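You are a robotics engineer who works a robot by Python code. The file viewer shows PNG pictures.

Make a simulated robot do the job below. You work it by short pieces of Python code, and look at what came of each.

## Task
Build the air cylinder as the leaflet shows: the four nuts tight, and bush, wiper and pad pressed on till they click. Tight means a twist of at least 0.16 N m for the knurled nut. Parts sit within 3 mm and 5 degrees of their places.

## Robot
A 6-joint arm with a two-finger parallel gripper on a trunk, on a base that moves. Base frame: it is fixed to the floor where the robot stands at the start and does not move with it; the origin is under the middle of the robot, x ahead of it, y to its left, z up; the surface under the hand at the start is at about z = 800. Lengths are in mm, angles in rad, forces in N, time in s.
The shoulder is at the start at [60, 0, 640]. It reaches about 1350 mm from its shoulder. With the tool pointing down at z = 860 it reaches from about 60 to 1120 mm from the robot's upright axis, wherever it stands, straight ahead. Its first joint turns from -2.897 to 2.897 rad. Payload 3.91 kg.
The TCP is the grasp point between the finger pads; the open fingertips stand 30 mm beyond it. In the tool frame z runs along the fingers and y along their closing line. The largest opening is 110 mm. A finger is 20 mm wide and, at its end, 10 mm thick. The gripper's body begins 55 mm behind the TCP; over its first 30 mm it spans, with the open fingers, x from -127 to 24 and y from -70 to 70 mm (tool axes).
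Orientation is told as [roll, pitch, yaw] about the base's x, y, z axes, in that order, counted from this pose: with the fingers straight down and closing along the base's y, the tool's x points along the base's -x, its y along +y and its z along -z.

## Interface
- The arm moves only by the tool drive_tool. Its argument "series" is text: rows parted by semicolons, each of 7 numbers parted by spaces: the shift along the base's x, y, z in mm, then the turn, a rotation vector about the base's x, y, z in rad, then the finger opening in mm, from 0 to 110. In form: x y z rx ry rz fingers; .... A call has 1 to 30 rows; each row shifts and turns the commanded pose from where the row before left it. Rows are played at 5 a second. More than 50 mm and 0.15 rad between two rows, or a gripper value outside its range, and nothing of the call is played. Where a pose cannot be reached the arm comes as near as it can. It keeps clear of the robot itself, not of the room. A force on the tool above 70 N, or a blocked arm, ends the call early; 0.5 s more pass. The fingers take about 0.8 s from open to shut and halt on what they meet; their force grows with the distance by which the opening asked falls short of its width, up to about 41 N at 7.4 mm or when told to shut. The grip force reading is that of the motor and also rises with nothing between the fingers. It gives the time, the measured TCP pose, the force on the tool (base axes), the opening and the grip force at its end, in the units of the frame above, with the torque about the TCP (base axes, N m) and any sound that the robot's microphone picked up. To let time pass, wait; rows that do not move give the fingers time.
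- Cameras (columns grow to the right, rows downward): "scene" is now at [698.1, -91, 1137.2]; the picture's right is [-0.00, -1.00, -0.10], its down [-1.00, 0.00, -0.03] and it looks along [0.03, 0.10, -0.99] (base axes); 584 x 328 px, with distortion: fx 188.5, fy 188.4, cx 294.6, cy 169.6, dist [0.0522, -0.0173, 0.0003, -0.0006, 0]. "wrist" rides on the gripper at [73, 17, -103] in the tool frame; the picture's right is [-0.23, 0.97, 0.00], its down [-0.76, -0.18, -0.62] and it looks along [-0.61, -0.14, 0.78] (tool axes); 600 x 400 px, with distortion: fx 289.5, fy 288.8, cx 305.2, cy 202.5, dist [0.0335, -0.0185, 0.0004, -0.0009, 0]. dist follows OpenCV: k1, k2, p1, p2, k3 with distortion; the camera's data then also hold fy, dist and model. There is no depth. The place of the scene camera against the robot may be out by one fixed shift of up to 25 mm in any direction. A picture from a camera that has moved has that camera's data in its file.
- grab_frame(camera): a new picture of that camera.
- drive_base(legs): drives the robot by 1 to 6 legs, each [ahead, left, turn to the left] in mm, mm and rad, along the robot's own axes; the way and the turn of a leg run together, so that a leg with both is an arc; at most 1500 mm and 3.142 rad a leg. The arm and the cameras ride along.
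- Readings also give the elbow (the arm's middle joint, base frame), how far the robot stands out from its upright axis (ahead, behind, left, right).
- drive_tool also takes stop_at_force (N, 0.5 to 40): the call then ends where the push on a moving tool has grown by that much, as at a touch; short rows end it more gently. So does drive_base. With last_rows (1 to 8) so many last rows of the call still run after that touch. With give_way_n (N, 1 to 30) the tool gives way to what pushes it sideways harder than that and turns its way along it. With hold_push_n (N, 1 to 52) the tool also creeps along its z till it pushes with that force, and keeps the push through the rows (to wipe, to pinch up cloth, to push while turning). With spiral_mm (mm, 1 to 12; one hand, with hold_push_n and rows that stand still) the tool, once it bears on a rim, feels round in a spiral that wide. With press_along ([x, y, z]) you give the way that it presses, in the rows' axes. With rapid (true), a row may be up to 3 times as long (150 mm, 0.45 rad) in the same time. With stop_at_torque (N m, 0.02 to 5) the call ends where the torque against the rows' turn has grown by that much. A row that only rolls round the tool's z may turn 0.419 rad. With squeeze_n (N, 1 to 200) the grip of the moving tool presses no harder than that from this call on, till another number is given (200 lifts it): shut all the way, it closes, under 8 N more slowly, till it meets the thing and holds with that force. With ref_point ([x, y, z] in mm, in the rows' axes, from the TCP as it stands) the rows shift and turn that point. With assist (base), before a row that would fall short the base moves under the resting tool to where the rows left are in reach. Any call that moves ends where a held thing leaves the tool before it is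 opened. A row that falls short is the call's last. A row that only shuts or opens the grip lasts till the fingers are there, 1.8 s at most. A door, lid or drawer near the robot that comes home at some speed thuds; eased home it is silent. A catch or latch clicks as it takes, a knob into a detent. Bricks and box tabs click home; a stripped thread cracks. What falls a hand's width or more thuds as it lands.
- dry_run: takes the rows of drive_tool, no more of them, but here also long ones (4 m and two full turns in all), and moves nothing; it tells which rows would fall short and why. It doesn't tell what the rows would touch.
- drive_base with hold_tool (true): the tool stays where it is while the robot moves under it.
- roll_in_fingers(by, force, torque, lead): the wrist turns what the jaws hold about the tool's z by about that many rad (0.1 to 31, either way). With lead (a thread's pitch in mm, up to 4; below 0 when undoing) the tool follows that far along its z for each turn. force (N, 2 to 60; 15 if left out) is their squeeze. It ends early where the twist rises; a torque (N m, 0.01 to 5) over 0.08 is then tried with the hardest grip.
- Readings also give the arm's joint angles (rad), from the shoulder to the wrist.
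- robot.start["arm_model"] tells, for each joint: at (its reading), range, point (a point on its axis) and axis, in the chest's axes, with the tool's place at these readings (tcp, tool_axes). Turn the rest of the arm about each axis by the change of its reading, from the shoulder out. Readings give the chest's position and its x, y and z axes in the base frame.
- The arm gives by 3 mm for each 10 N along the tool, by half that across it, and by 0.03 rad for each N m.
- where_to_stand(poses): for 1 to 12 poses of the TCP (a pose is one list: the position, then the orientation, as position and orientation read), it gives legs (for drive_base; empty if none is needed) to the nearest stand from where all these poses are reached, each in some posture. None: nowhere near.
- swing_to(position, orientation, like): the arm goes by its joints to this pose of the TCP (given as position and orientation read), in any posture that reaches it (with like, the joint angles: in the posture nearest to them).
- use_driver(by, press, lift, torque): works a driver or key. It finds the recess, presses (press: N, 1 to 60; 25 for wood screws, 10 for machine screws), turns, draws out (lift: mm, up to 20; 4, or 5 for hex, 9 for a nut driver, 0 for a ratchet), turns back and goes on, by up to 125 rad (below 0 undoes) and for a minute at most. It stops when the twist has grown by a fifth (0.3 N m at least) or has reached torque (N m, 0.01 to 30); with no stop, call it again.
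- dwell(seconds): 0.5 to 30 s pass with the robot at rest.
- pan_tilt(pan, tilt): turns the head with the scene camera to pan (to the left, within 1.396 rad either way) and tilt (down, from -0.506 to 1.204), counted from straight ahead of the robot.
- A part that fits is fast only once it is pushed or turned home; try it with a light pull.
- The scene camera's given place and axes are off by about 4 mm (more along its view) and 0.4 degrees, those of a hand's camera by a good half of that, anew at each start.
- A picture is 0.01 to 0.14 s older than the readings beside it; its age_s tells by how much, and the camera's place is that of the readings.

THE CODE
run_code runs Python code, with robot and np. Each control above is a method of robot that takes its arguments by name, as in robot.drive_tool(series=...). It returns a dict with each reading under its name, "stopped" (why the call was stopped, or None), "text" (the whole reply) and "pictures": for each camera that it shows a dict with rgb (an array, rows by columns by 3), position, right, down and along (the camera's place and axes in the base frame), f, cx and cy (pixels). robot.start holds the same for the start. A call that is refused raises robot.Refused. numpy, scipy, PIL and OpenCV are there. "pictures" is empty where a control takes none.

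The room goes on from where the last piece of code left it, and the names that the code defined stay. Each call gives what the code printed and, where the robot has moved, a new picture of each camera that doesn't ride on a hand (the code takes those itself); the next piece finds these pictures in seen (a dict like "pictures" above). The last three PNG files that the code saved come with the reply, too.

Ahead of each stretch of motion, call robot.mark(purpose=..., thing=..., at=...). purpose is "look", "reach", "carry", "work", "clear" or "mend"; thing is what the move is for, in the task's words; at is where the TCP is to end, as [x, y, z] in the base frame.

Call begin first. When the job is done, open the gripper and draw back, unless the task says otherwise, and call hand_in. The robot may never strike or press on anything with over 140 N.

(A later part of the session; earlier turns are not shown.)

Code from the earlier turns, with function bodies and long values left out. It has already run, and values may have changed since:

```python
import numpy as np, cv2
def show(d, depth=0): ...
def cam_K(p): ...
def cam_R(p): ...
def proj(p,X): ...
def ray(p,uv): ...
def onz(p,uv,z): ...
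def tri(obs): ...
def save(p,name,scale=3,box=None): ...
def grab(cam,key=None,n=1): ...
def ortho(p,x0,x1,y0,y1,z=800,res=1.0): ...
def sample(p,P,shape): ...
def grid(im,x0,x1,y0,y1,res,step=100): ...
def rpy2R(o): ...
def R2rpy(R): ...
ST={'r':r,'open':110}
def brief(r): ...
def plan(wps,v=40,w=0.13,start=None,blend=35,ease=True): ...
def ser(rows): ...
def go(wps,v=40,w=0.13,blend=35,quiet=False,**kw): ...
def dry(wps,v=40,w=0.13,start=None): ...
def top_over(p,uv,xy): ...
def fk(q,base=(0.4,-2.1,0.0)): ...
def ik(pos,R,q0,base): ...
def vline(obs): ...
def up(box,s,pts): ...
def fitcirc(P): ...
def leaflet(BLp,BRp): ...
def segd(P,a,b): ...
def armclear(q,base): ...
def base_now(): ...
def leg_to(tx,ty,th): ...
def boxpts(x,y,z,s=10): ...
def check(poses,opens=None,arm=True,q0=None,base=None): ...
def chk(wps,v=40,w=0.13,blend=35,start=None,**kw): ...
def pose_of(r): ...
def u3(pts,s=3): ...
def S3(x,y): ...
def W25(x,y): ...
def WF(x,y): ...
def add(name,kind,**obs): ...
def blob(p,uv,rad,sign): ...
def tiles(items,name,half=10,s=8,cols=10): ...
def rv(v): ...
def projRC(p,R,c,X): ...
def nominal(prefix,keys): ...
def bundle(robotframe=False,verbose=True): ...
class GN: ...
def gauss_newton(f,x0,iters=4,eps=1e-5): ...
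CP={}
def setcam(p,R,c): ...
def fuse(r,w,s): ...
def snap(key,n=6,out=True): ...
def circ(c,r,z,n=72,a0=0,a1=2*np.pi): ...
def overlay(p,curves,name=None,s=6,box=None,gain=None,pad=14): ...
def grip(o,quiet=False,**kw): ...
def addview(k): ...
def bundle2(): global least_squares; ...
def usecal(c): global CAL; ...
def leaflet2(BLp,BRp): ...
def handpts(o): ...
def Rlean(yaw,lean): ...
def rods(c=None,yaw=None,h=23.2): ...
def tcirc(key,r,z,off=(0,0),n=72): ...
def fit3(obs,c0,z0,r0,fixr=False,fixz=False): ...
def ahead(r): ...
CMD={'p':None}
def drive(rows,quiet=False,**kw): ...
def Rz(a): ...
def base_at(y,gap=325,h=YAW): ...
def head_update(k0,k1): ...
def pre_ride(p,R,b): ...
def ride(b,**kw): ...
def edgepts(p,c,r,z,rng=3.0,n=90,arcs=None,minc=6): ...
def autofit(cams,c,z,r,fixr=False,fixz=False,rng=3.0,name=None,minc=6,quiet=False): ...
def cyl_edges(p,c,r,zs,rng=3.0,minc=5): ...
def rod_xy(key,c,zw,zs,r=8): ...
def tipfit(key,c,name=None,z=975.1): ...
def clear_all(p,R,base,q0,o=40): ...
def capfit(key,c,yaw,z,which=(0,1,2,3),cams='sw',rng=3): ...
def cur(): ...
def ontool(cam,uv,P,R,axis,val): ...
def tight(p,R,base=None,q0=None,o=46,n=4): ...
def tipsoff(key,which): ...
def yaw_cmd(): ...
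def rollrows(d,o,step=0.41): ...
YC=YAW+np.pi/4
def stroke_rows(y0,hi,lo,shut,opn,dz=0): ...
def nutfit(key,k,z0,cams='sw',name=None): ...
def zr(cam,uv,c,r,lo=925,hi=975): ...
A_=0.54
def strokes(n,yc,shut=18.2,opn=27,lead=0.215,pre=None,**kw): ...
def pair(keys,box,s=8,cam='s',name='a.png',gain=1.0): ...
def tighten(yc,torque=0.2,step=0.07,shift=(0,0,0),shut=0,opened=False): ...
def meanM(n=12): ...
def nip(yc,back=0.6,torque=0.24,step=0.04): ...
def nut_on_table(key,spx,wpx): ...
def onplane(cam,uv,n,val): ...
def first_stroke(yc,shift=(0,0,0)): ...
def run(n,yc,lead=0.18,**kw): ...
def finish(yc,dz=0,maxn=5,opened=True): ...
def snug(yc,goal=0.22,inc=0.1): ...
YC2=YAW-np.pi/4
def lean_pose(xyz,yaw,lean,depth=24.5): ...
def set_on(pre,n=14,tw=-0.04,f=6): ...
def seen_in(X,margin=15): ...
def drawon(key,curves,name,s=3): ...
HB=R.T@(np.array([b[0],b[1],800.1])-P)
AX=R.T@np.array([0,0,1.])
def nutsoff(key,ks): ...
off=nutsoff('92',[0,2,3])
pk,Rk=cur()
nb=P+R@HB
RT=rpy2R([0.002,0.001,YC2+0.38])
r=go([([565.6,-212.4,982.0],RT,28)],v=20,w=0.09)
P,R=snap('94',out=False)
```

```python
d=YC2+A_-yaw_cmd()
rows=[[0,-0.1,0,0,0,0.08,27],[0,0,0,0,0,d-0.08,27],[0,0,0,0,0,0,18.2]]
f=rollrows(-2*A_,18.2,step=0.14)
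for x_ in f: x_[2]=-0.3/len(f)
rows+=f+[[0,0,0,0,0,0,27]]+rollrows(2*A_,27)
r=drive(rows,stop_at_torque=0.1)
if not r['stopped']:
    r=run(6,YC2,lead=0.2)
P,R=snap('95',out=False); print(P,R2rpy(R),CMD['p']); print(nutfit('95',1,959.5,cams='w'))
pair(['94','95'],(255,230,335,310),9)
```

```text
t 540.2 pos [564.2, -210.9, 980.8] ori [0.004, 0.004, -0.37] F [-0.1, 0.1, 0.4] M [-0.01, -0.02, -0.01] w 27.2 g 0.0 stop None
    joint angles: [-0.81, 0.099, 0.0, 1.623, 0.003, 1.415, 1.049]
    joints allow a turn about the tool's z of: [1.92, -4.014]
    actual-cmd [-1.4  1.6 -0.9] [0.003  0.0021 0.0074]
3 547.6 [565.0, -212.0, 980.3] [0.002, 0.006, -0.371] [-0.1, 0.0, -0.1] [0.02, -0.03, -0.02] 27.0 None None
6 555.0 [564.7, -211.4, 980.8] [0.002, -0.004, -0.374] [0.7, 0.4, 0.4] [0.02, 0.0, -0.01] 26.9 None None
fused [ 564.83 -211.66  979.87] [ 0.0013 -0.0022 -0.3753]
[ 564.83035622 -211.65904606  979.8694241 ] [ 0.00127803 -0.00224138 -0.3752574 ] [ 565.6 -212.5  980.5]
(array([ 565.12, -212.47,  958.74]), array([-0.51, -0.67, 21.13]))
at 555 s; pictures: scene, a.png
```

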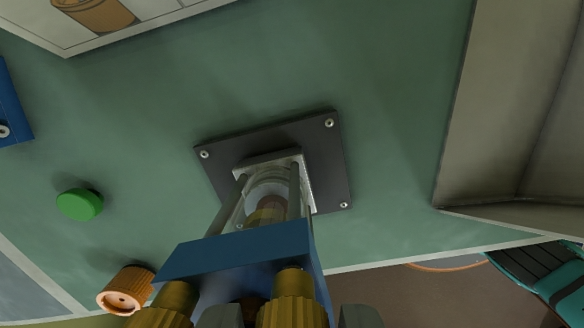

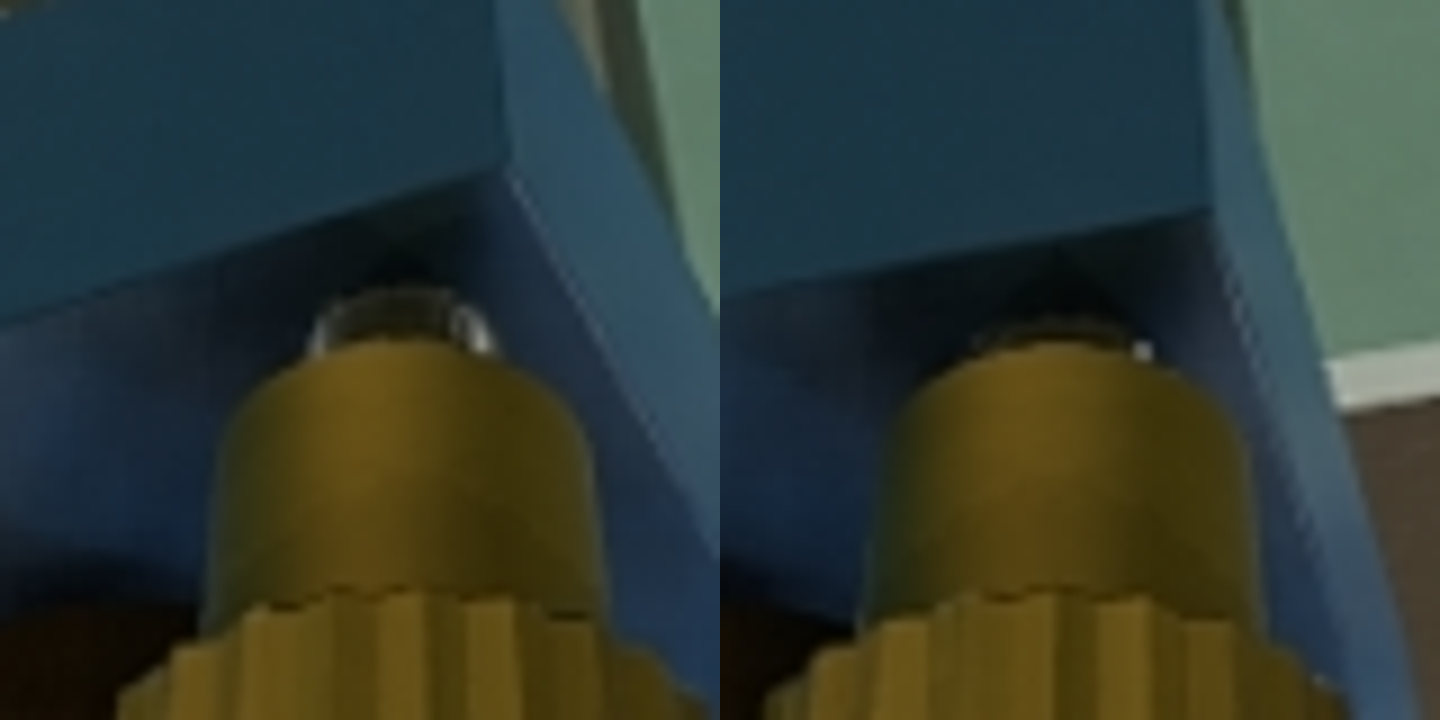

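```python
r=run(20,YC2,lead=0.17)
P,R=snap('96',out=False); print(P,R2rpy(R),CMD['p']); print(nutfit('96',1,955.7,cams='w'))
pair(['95','96'],(255,230,335,310),9)
```

```text
3 562.4 [565.2, -212.5, 978.4] [0.004, 0.0, -0.37] [1.3, -0.4, 0.7] [0.0, 0.01, 0.0] 27.0 None None
6 569.7 [565.8, -210.8, 976.4] [0.002, 0.002, -0.37] [0.6, 0.5, 0.3] [-0.02, 0.0, -0.02] 27.0 None None
9 577.5 [565.3, -210.9, 976.1] [0.002, 0.002, -0.375] [-0.3, -0.4, 0.7] [0.01, 0.0, 0.01] 26.9 None None
12 584.8 [564.5, -211.4, 975.4] [0.002, 0.0, -0.375] [0.9, 0.8, 0.7] [-0.03, 0.03, 0.03] 26.9 None None
15 592.0 [565.3, -211.0, 975.0] [0.0, 0.001, -0.374] [-1.1, 0.6, -0.6] [0.02, -0.01, 0.0] 26.9 None None
18 599.5 [564.1, -211.3, 976.2] [0.003, 0.002, -0.371] [-0.1, -0.7, 0.1] [-0.02, 0.01, 0.0] 27.0 None None
20 604.9 [563.4, -212.7, 973.8] [-0.003, 0.002, -0.372] [-0.7, 0.8, 0.0] [0.01, 0.02, -0.01] 26.9 None None
fused [ 563.8  -211.83  974.24] [-0.0023  0.0014 -0.3719]
[ 563.80373287 -211.82926963  974.23864245] [-0.00231931  0.00141092 -0.37193533] [ 565.6 -212.5  977.1]
(array([ 564.65, -212.54,  955.99]), array([-1.07, -0.32, 18.25]))
at 605 s; pictures: scene, a.png
```

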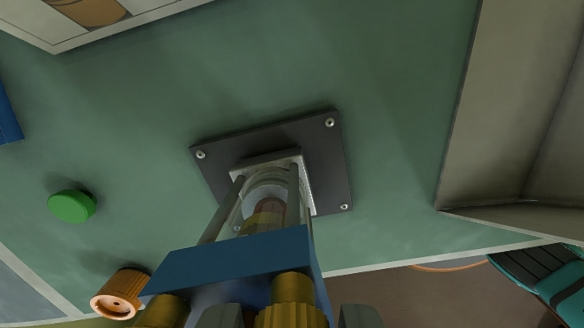

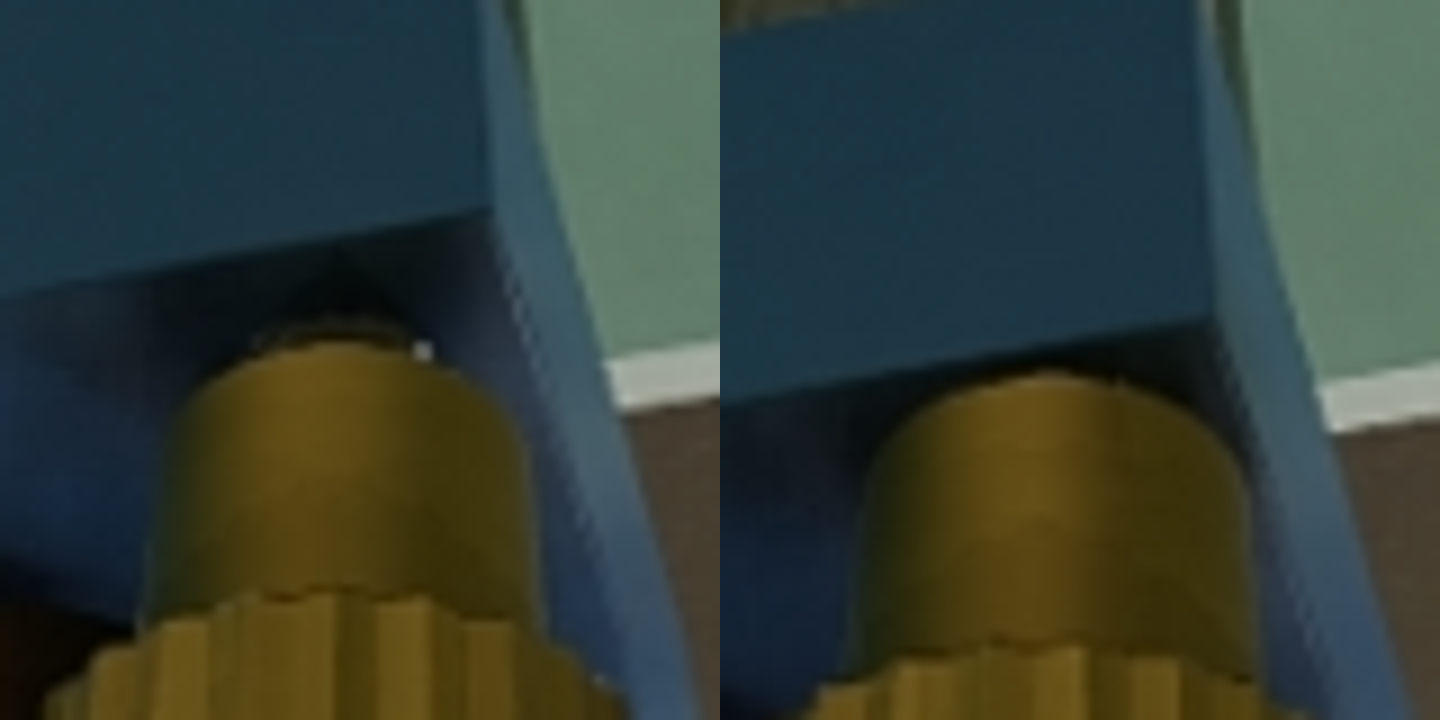

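```python
drive([[0.5,-0.2,1.5,0,0,0,27]],quiet=True)
r=finish(YC2)
keys=[]
def shot():
    k='t%d'%len(keys); snap(k,n=2,out=False); keys.append(k)
shot()
if (r['stopped'] or r['moment'][2]>0.13) and not r.get('heard'):
    for i in range(5):
        if yaw_cmd()-0.1<YC2-A_-0.02:
            drive([[0,0,0,0,0,0,27]]+rollrows(0.6,27)+[[0,0,0,0,0,0,0]],quiet=True); shot()
        r=drive(rollrows(-0.1,0,step=0.051)+[[0,0,0,0,0,0,0]],quiet=True); shot()
        print('  snug',r['t'],r['orientation'][2],r['moment'],r['force'],r['gripper_width'],r['stopped'],r.get('heard'))
        if r['moment'][2]>=0.235 or r['stopped'] or r.get('heard'): break
pair(keys,(272,135,328,195),6,cam='w',gain=1.6)
pair(keys,(262,285,338,328),5,cam='s',gain=1.6,name='b.png')
```

```text
t 608.8 pos [565.7, -212.5, 976.5] ori [-0.002, 0.0, -1.449] F [-2.1, 0.1, 1.9] M [0.03, 0.08, -0.11] w 20.7 g 41.2 stop stopped in row 10: the torque grew by the amount asked; the commanded pose is now the measured one
    joint angles: [-0.81, 0.101, 0.0, 1.63, 0.0, 1.408, 2.128]
    joints allow a turn about the tool's z of: [0.873, -5.061]
    stopped in row 10: the torque grew by the amount asked; the commanded pose is now the measured one
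fused [ 565.52 -211.53  975.75] [-2.4000e-03 -6.0000e-04 -1.4483e+00]
fused [ 564.41 -211.34  975.95] [-0.     -0.0033 -0.8409]
fused [ 564.54 -211.29  976.16] [-0.0016 -0.0032 -0.935 ]
  snug 611.1 -0.935 [0.08, 0.07, 0.25] [-1.2, -1.2, 1.5] 20.6 None None
at 611 s; pictures: scene, a.png, b.png
```

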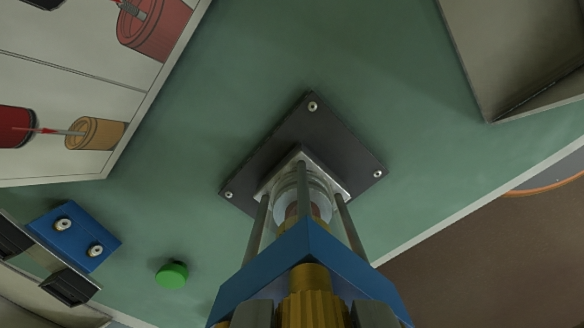

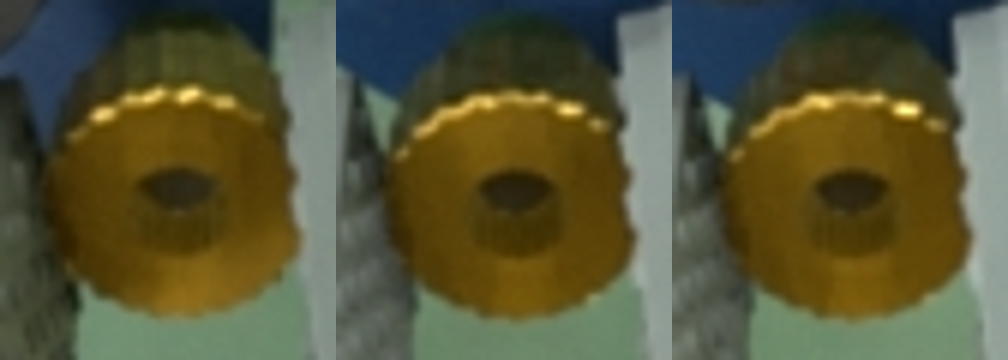

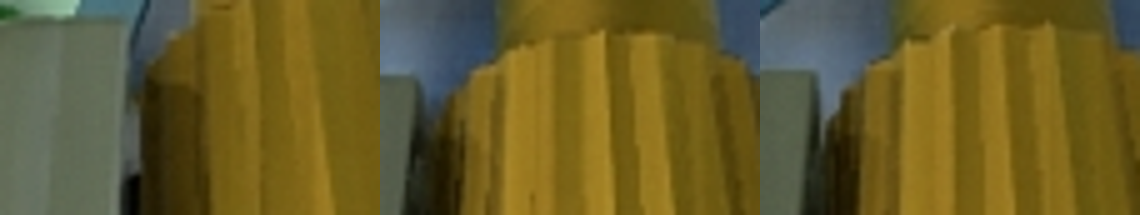

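```python
pp,Rp=cur()
RC=rpy2R([0.001,0.001,YC+0.05])
c0_=np.array(rods()[0])+[0.3,-0.6]
robot.mark(purpose="clear",thing="knurled nut",at=[float(pp[0]),float(pp[1]),1020])
grip(29,quiet=True)
wps=[([pp[0],pp[1],1022],Rp,29),([c0_[0],c0_[1],1022],RC,29),([c0_[0],c0_[1],993],RC,29)]
rows=chk(wps,v=25,w=0.14,blend=8)
rows_,poses=plan(wps,25,0.14,blend=8); print([ (np.round(p_).tolist(),round(R2rpy(R_)[2],2)) for p_,R_ in poses])
```

```text
17 rows
close: {'fing-cyl': (15, 0), 'head-air': (43, 0)} ik err 0.0 q end [-0.86  0.16  0.    1.53  0.    1.45  0.02]
[([566.0, -213.0, 987.0], np.float64(-0.95)), ([566.0, -213.0, 1003.0], np.float64(-0.95)), ([566.0, -212.0, 1022.0], np.float64(-0.92)), ([567.0, -208.0, 1022.0], np.float64(-0.78)), ([567.0, -204.0, 1022.0], np.float64(-0.64)), ([568.0, -200.0, 1022.0], np.float64(-0.51)), ([568.0, -196.0, 1022.0], np.float64(-0.37)), ([568.0, -192.0, 1022.0], np.float64(-0.23)), ([569.0, -189.0, 1022.0], np.float64(-0.09)), ([569.0, -185.0, 1022.0], np.float64(0.04)), ([570.0, -181.0, 1022.0], np.float64(0.18)), ([570.0, -177.0, 1022.0], np.float64(0.32)), ([571.0, -173.0, 1022.0], np.float64(0.45)), ([571.0, -169.0, 1022.0], np.float64(0.59)), ([571.0, -166.0, 1017.0], np.float64(0.7)), ([571.0, -166.0, 1001.0], np.float64(0.7)), ([571.0, -166.0, 993.0], np.float64(0.7))]
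at 612 s; pictures: scene
```

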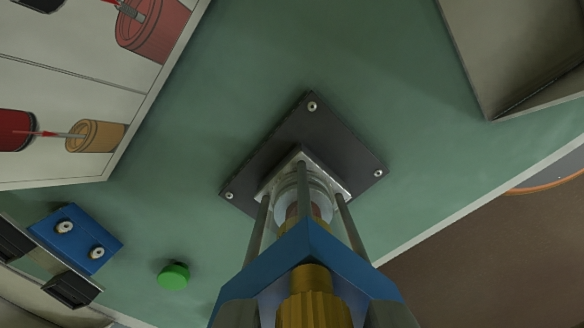

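```python
RC=rpy2R([0.001,0.001,YC-0.2])
Ra=rpy2R([0.001,0.001,-0.8]); Rb=rpy2R([0.001,0.001,YC-0.35])
wps=[([pp[0]+0.5,pp[1],1024],Ra,31),([c0_[0]+0.5,c0_[1],1024],Rb,31),([c0_[0],c0_[1],977.5],RC,30)]
rows_,poses=plan(wps,25,0.145,blend=14); print([ (np.round(p_).tolist(),float(round(R2rpy(R_)[2],2))) for p_,R_ in poses])
robot.mark(purpose="reach",thing="knurled nut",at=[float(c0_[0]),float(c0_[1]),977.5])
r=go(wps,v=25,w=0.145,blend=14)
P,R=snap('97',out=False); print(P,R2rpy(R)); print(nutfit('97',0,955.4,cams='w'))
save(CP['w97'],'w.png',2.5)
```

```text
[([566.0, -213.0, 986.0], -0.92), ([566.0, -213.0, 1002.0], -0.87), ([567.0, -212.0, 1021.0], -0.79), ([567.0, -207.0, 1024.0], -0.65), ([568.0, -201.0, 1024.0], -0.52), ([569.0, -195.0, 1024.0], -0.38), ([569.0, -189.0, 1024.0], -0.25), ([570.0, -184.0, 1024.0], -0.11), ([571.0, -178.0, 1024.0], 0.03), ([571.0, -172.0, 1024.0], 0.16), ([572.0, -167.0, 1021.0], 0.3), ([572.0, -166.0, 1001.0], 0.38), ([572.0, -166.0, 985.0], 0.43), ([571.0, -166.0, 978.0], 0.45)]
t 615.3 pos [571.3, -164.8, 972.5] ori [0.001, 0.003, 0.453] F [0.7, 0.1, -0.6] M [0.0, 0.0, 0.0] w 29.8 g 0.0 stop None
    joint angles: [-0.857, 0.159, 0.0, 1.564, 0.0, 1.417, 0.272]
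    joints allow a turn about the tool's z of: [2.618, -3.142]
    actual-cmd [-0.2  1.4 -5. ] [-0.0009  0.0018 -0.0004]
fused [ 570.9  -165.4   972.89] [1.000e-04 2.500e-03 4.546e-01]
[ 570.90298586 -165.4029363   972.88588152] [9.88854390e-05 2.49864551e-03 4.54641984e-01]
(array([ 571.82, -166.05,  955.14]), array([-0.59, -0.99, 17.75]))
at 615 s; pictures: scene, w.png
```

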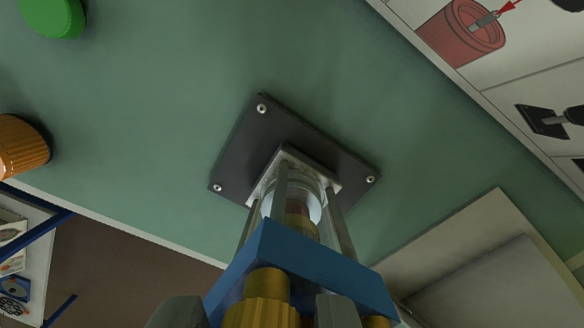

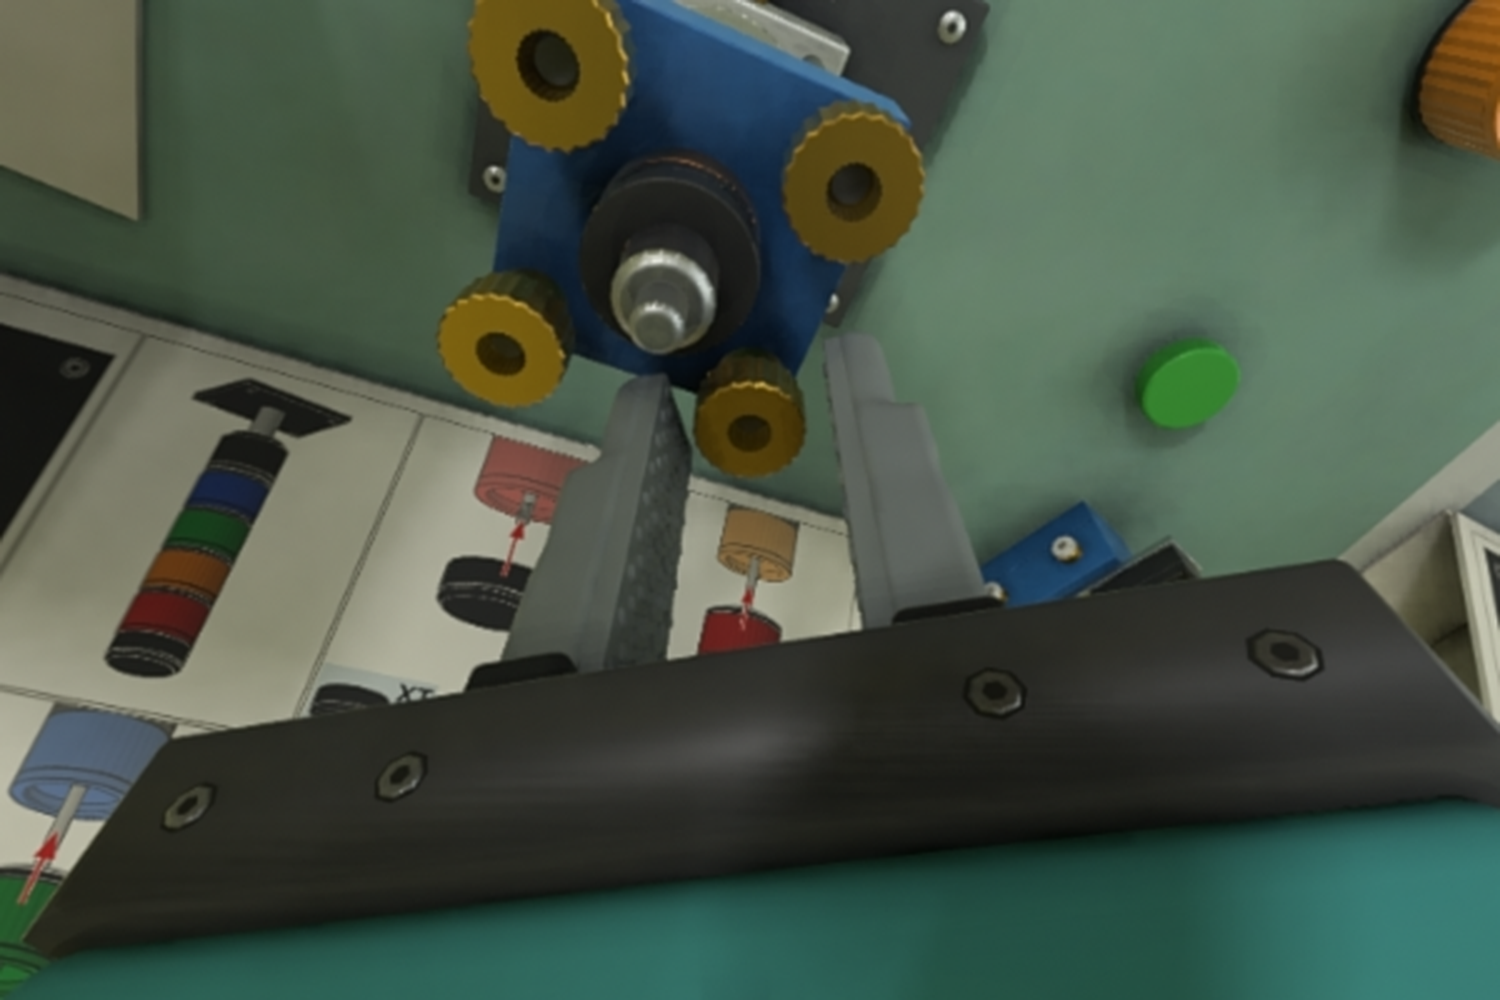

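```python
robot.mark(purpose="work",thing="knurled nut",at=[571.5,-166,974])
r=grip(0,quiet=True); print(r['orientation'],r['moment'],r['force'],r['gripper_width'])
for i in range(4):
    r=drive(rollrows(-0.035,0,step=0.018)+[[0,0,0,0,0,0,0]],quiet=True)
    print(r['t'],r['orientation'][2],r['moment'],r['force'],r['gripper_width'],r['stopped'],r.get('heard'))
    if r['moment'][2]>=0.225 or r['stopped'] or r.get('heard'): break
```

```text
[-0.001, 0.004, 0.453] [0.04, -0.02, -0.01] [-1.0, -1.3, 0.0] 20.4
616.6 0.441 [-0.01, 0.01, 0.35] [2.4, -0.3, -0.5] 20.4 None None
at 617 s; pictures: scene
```

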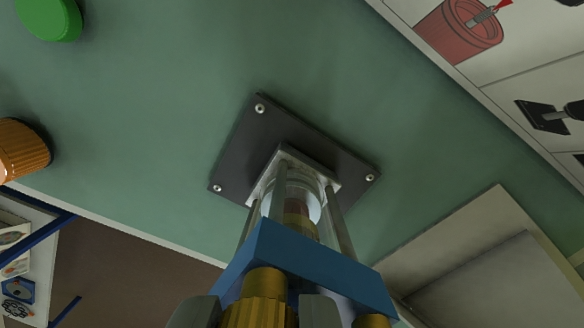

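```python
print('blue block',[onz(CP['s81'],S3(*uv),800)[0].round() for uv in [(193,208),(50,298)]], tri([(CP['s81'],S3(108,150)),(CP['w81'],W25(1283,381))]))
pp,Rp=cur()
RP=rpy2R([0,0,0.42])
ST['open']=30
wps=[([pp[0],pp[1],1008],Rp,30),([595,-20,985],RP,52),([597.9,16.0,875],RP,54)]
rows=chk(wps,v=36,blend=25)
rows_,poses=plan(wps,36,0.13,blend=25); print([np.round(p_).tolist() for p_,R_ in poses])
ST['open']=0
print(tight([597.9,16.3,838],RP,o=50))
```

```text
blue block [array([671.,  17., 800.]), array([670.,  86., 800.])] (array([662.44074618, -38.79917561, 873.20418287]), [7.73, 7.73])
11 rows
close: {'fing-cyl': (16, 0)} ik err 0.0 q end [-1.    0.44  0.    1.36  0.    1.35  0.45]
[[571.0, -166.0, 988.0], [572.0, -161.0, 1005.0], [577.0, -132.0, 1003.0], [582.0, -100.0, 998.0], [587.0, -68.0, 992.0], [592.0, -36.0, 987.0], [595.0, -15.0, 968.0], [596.0, -4.0, 938.0], [597.0, 6.0, 906.0], [598.0, 13.0, 885.0], [598.0, 16.0, 875.0]]
(array([-1.  ,  0.45,  0.  ,  1.41,  0.  ,  1.28,  0.45]), 0.0, [('head-left', 74), ('palm-table', 93), ('head-table', 93), ('fing-signal', 102)])
at 617 s; pictures: none, as the robot has not moved
```

```python
robot.mark(purpose="clear",thing="knurled nut",at=[float(pp[0]),float(pp[1]),1008])
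grip(30,quiet=True)
robot.mark(purpose="reach",thing="pad",at=[597.9,16.3,840])
r=go(wps,v=36,blend=25)
P,R=snap('98')
```

```text
t 620.3 pos [595.5, 14.7, 871.9] ori [-0.006, -0.004, 0.427] F [0.1, -0.3, 0.0] M [0.01, -0.01, -0.02] w 53.4 g 0.0 stop None
    joint angles: [-1.0, 0.431, 0.0, 1.367, -0.007, 1.34, 0.443]
    joints allow a turn about the tool's z of: [2.443, -3.316]
    actual-cmd [-2.4 -1.3 -3.1] [-0.0038 -0.0061  0.007 ]
fused [595.65  14.63 871.98] [-0.0055 -0.0026  0.4275]
at 620 s; pictures: scene, s.png, w.png
```

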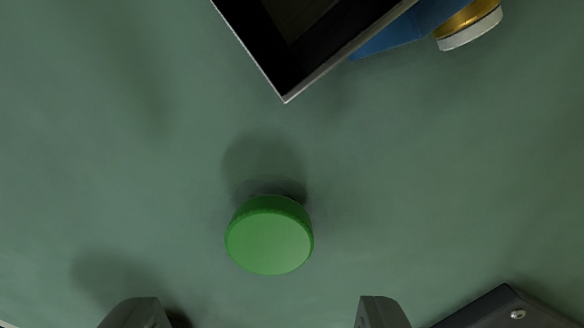

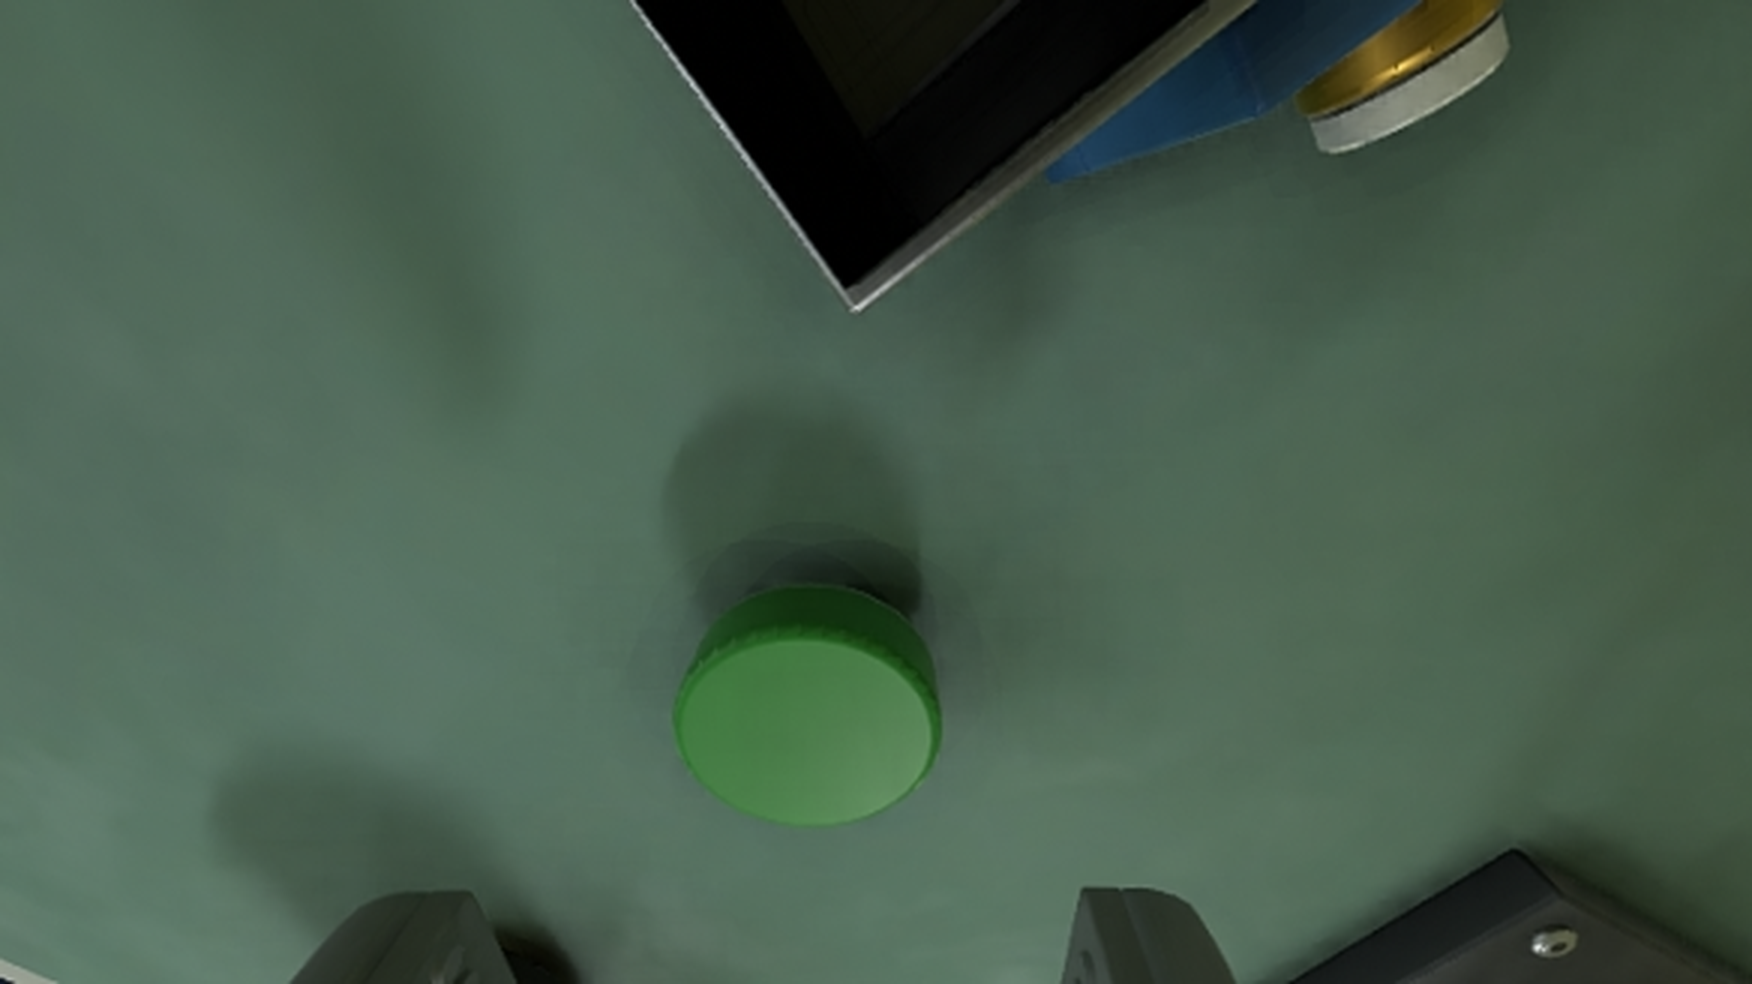

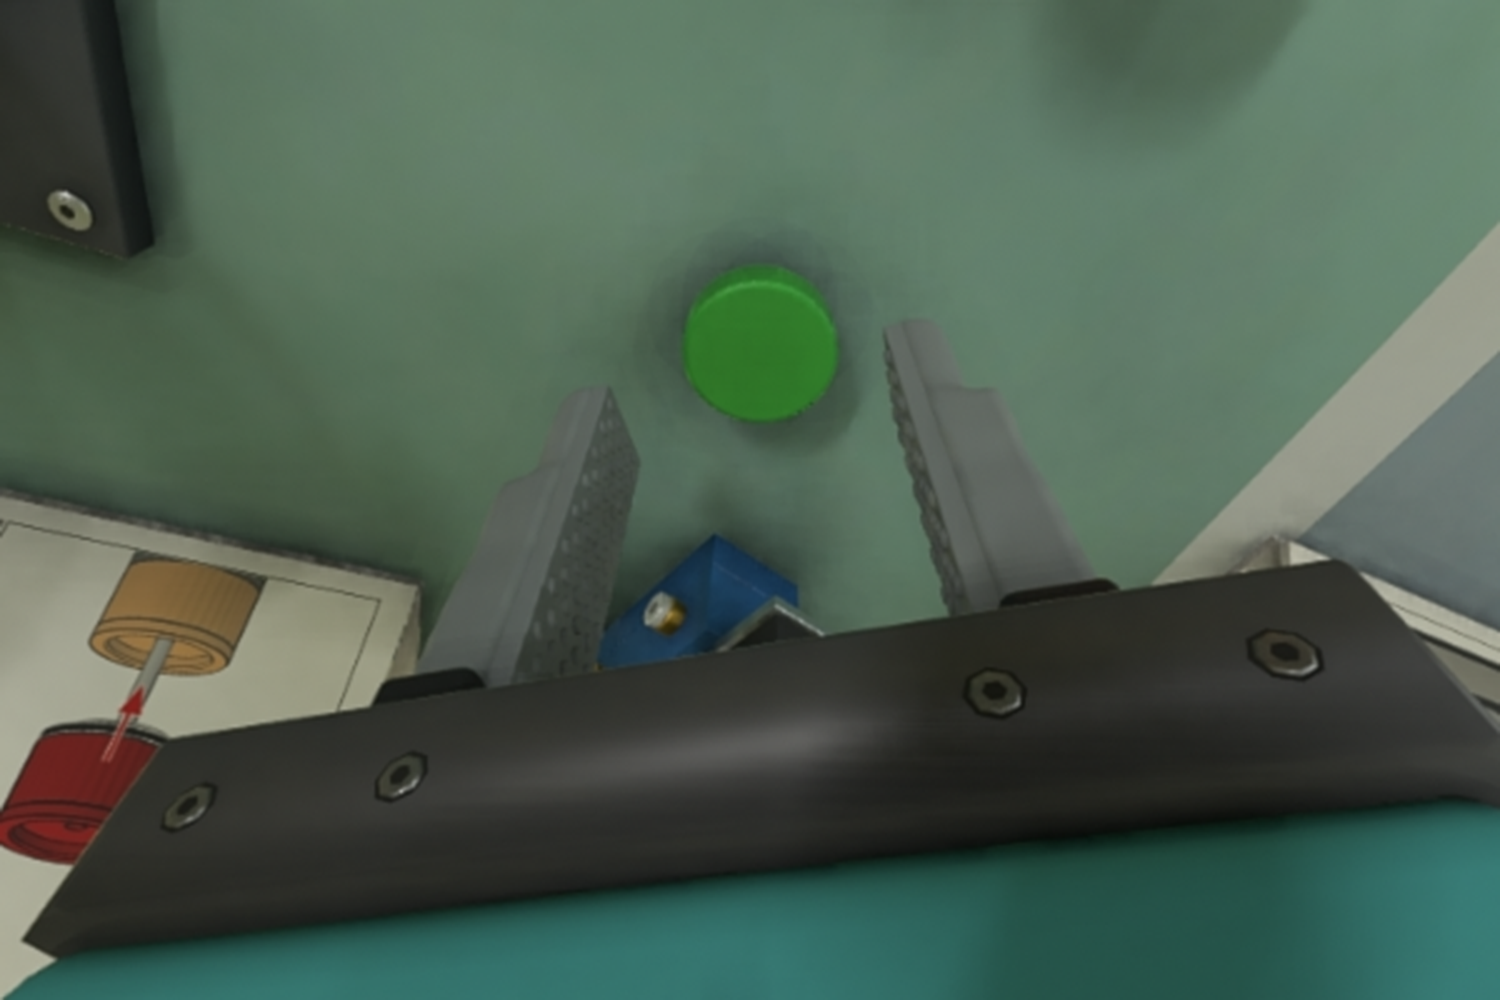

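```python
print('corner',tri([(CP['s98'],S3(855,310)),(CP['w98'],W25(778,599))]))
print('block foot',tri([(CP['s98'],S3(1047,180)),(CP['w98'],W25(715,535))]))
print('fitting',tri([(CP['s98'],S3(1430,125)),(CP['w98'],W25(657,610))]))
X=tri([(CP['s98'],S3(806,733)),(CP['w98'],W25(760,352))]); print(X)
ft=autofit([('s98',None),('w98',None)],X[0][:2],X[0][2],16.5,name=None,minc=3,rng=2)
cs=[circ(ft[:2],ft[3],ft[2]),circ(ft[:2],17.5,ft[2]-1.2),circ(ft[:2],17.5,809)]
overlay(CP['s98'],cs,'a.png',None,gain=1.5); overlay(CP['w98'],cs,'b.png',None,gain=1.5)
for uv in [(1047,180),(850,310),(640,0),(1250,0)]: print(onz(CP['s98'],S3(*uv),852)[0].round())
overlay(CP['s93'],[circ(ft[:2],17.5,ft[2]-1.2),circ(ft[:2],17.5,809),circ(ft[:2],8,800)],'c.png',None,gain=1.5)
```

```text
corner (array([653.00276259,  31.76727185, 841.04808783]), [0.24, 0.24])
block foot (array([669.86966304,  16.71712126, 800.3256977 ]), [0.41, 0.41])
fitting (array([676.86527255,   1.96672293, 829.14524807]), [0.63, 0.63])
(array([597.49422069,  16.24743532, 817.93504584]), [0.2, 0.2])
fit [597.32  16.59 818.97  16.98] med 0.18 [88, 77]
a.png box (210, 181, 324, 288) s 10
b.png box (260, 90, 349, 180) s 12
[661.  27. 852.]
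[654.  32. 852.]
[660.  41. 852.]
[667.  24. 852.]
c.png box (78, 148, 149, 201) s 14
at 620 s; pictures: a.png, b.png, c.png
```

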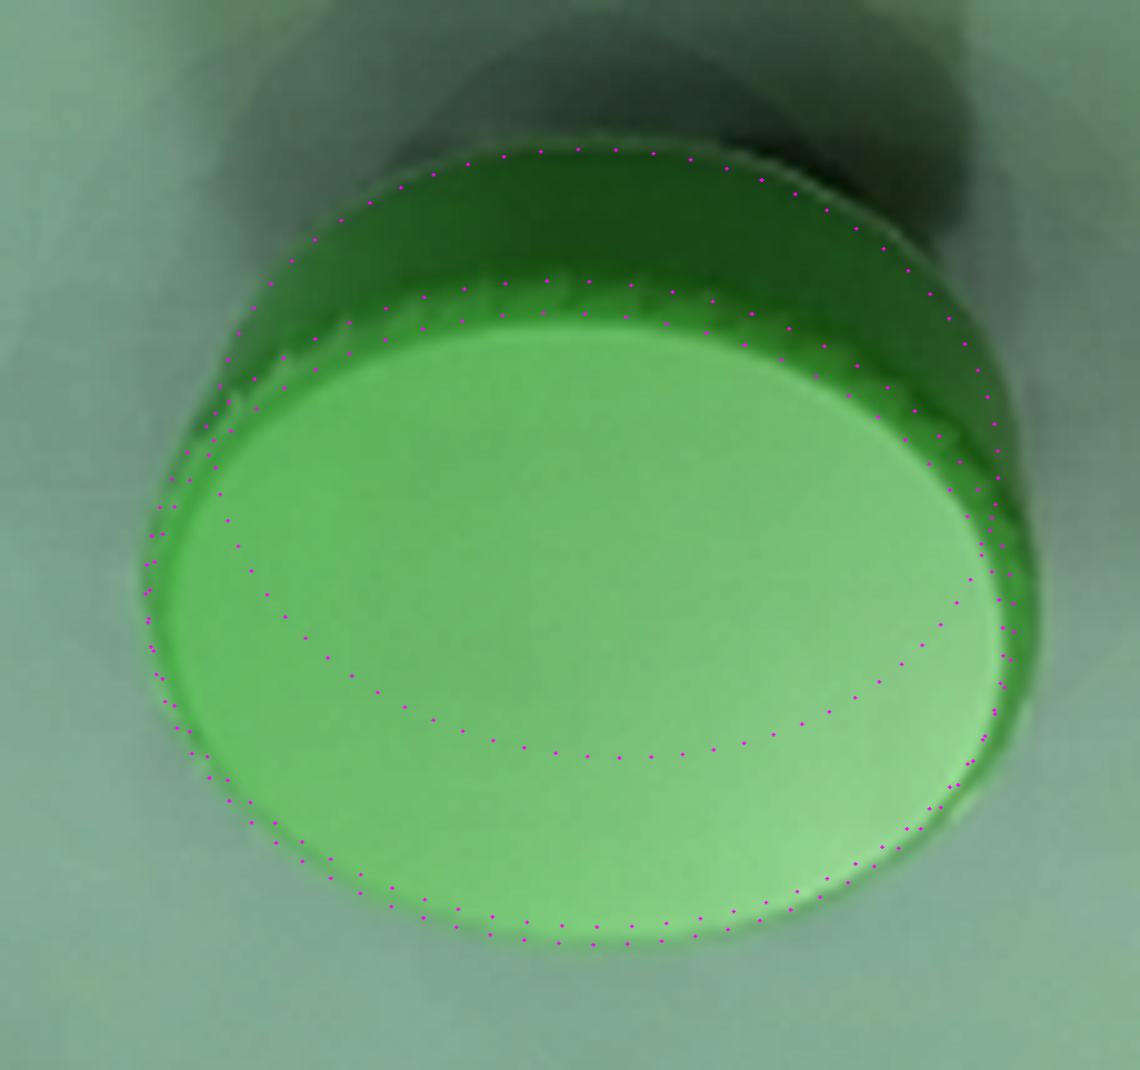

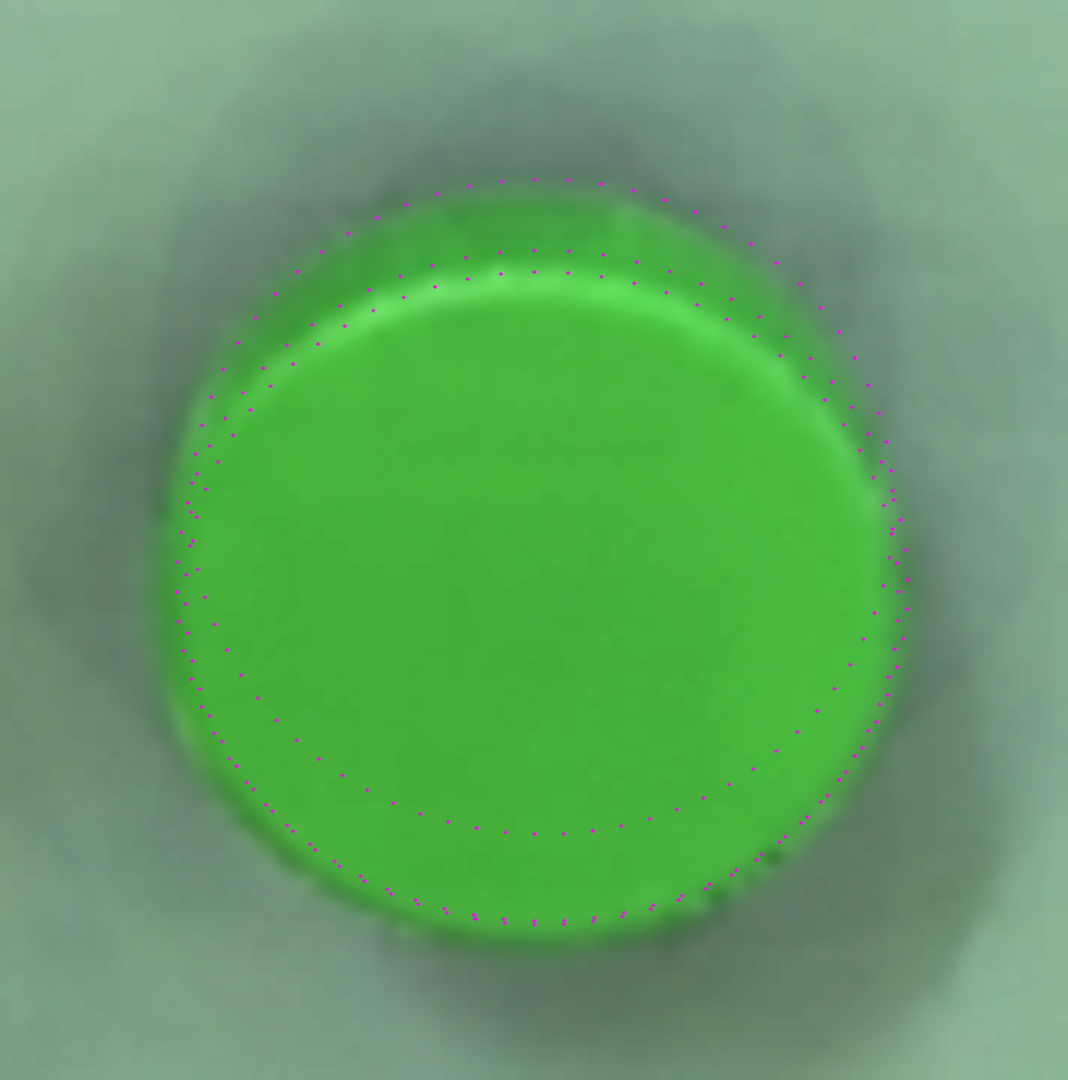

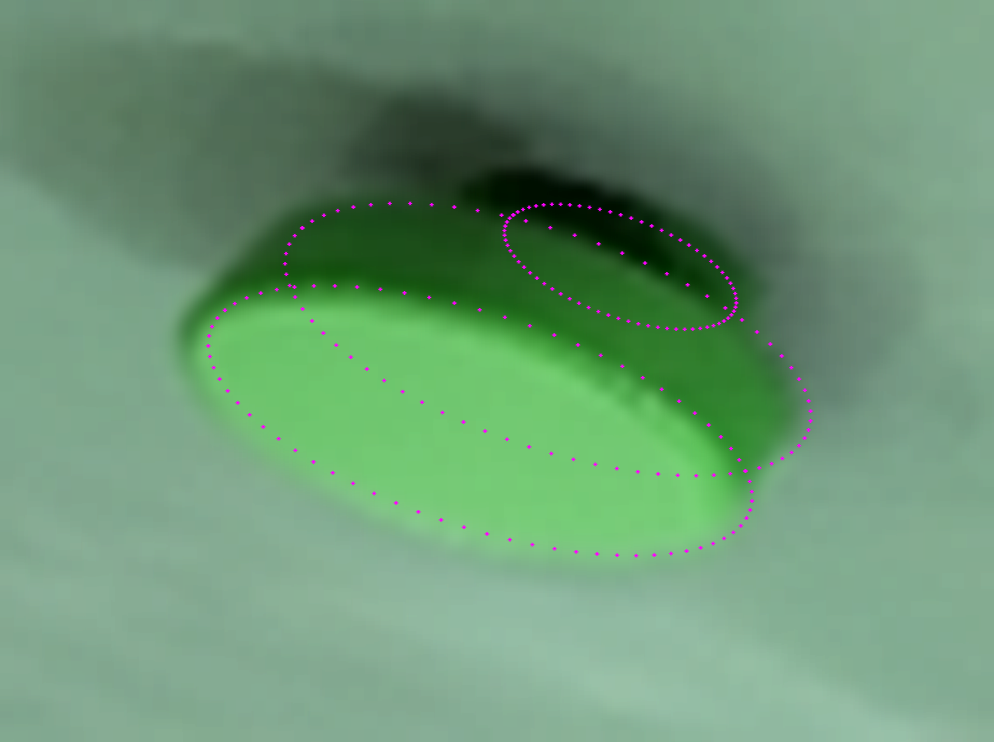

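```python
import inspect
print(CMD)
P,R=snap('99',3,True)
print(P,R2rpy(R))
```

```text
{'p': array([597.9,  16. , 875. ]), 'R': array([[-9.13088940e-01, -4.07760453e-01,  1.84438659e-17],
       [-4.07760453e-01,  9.13088940e-01, -1.30260307e-17],
       [ 1.21194358e-17,  1.94103854e-17, -1.00000000e+00]])}
fused [595.65  14.63 871.98] [-0.0055 -0.0026  0.4275]
[595.6544709   14.62618042 871.97736683] [-0.00549456 -0.00255357  0.42746999]
at 620 s; pictures: s.png, w.png
```

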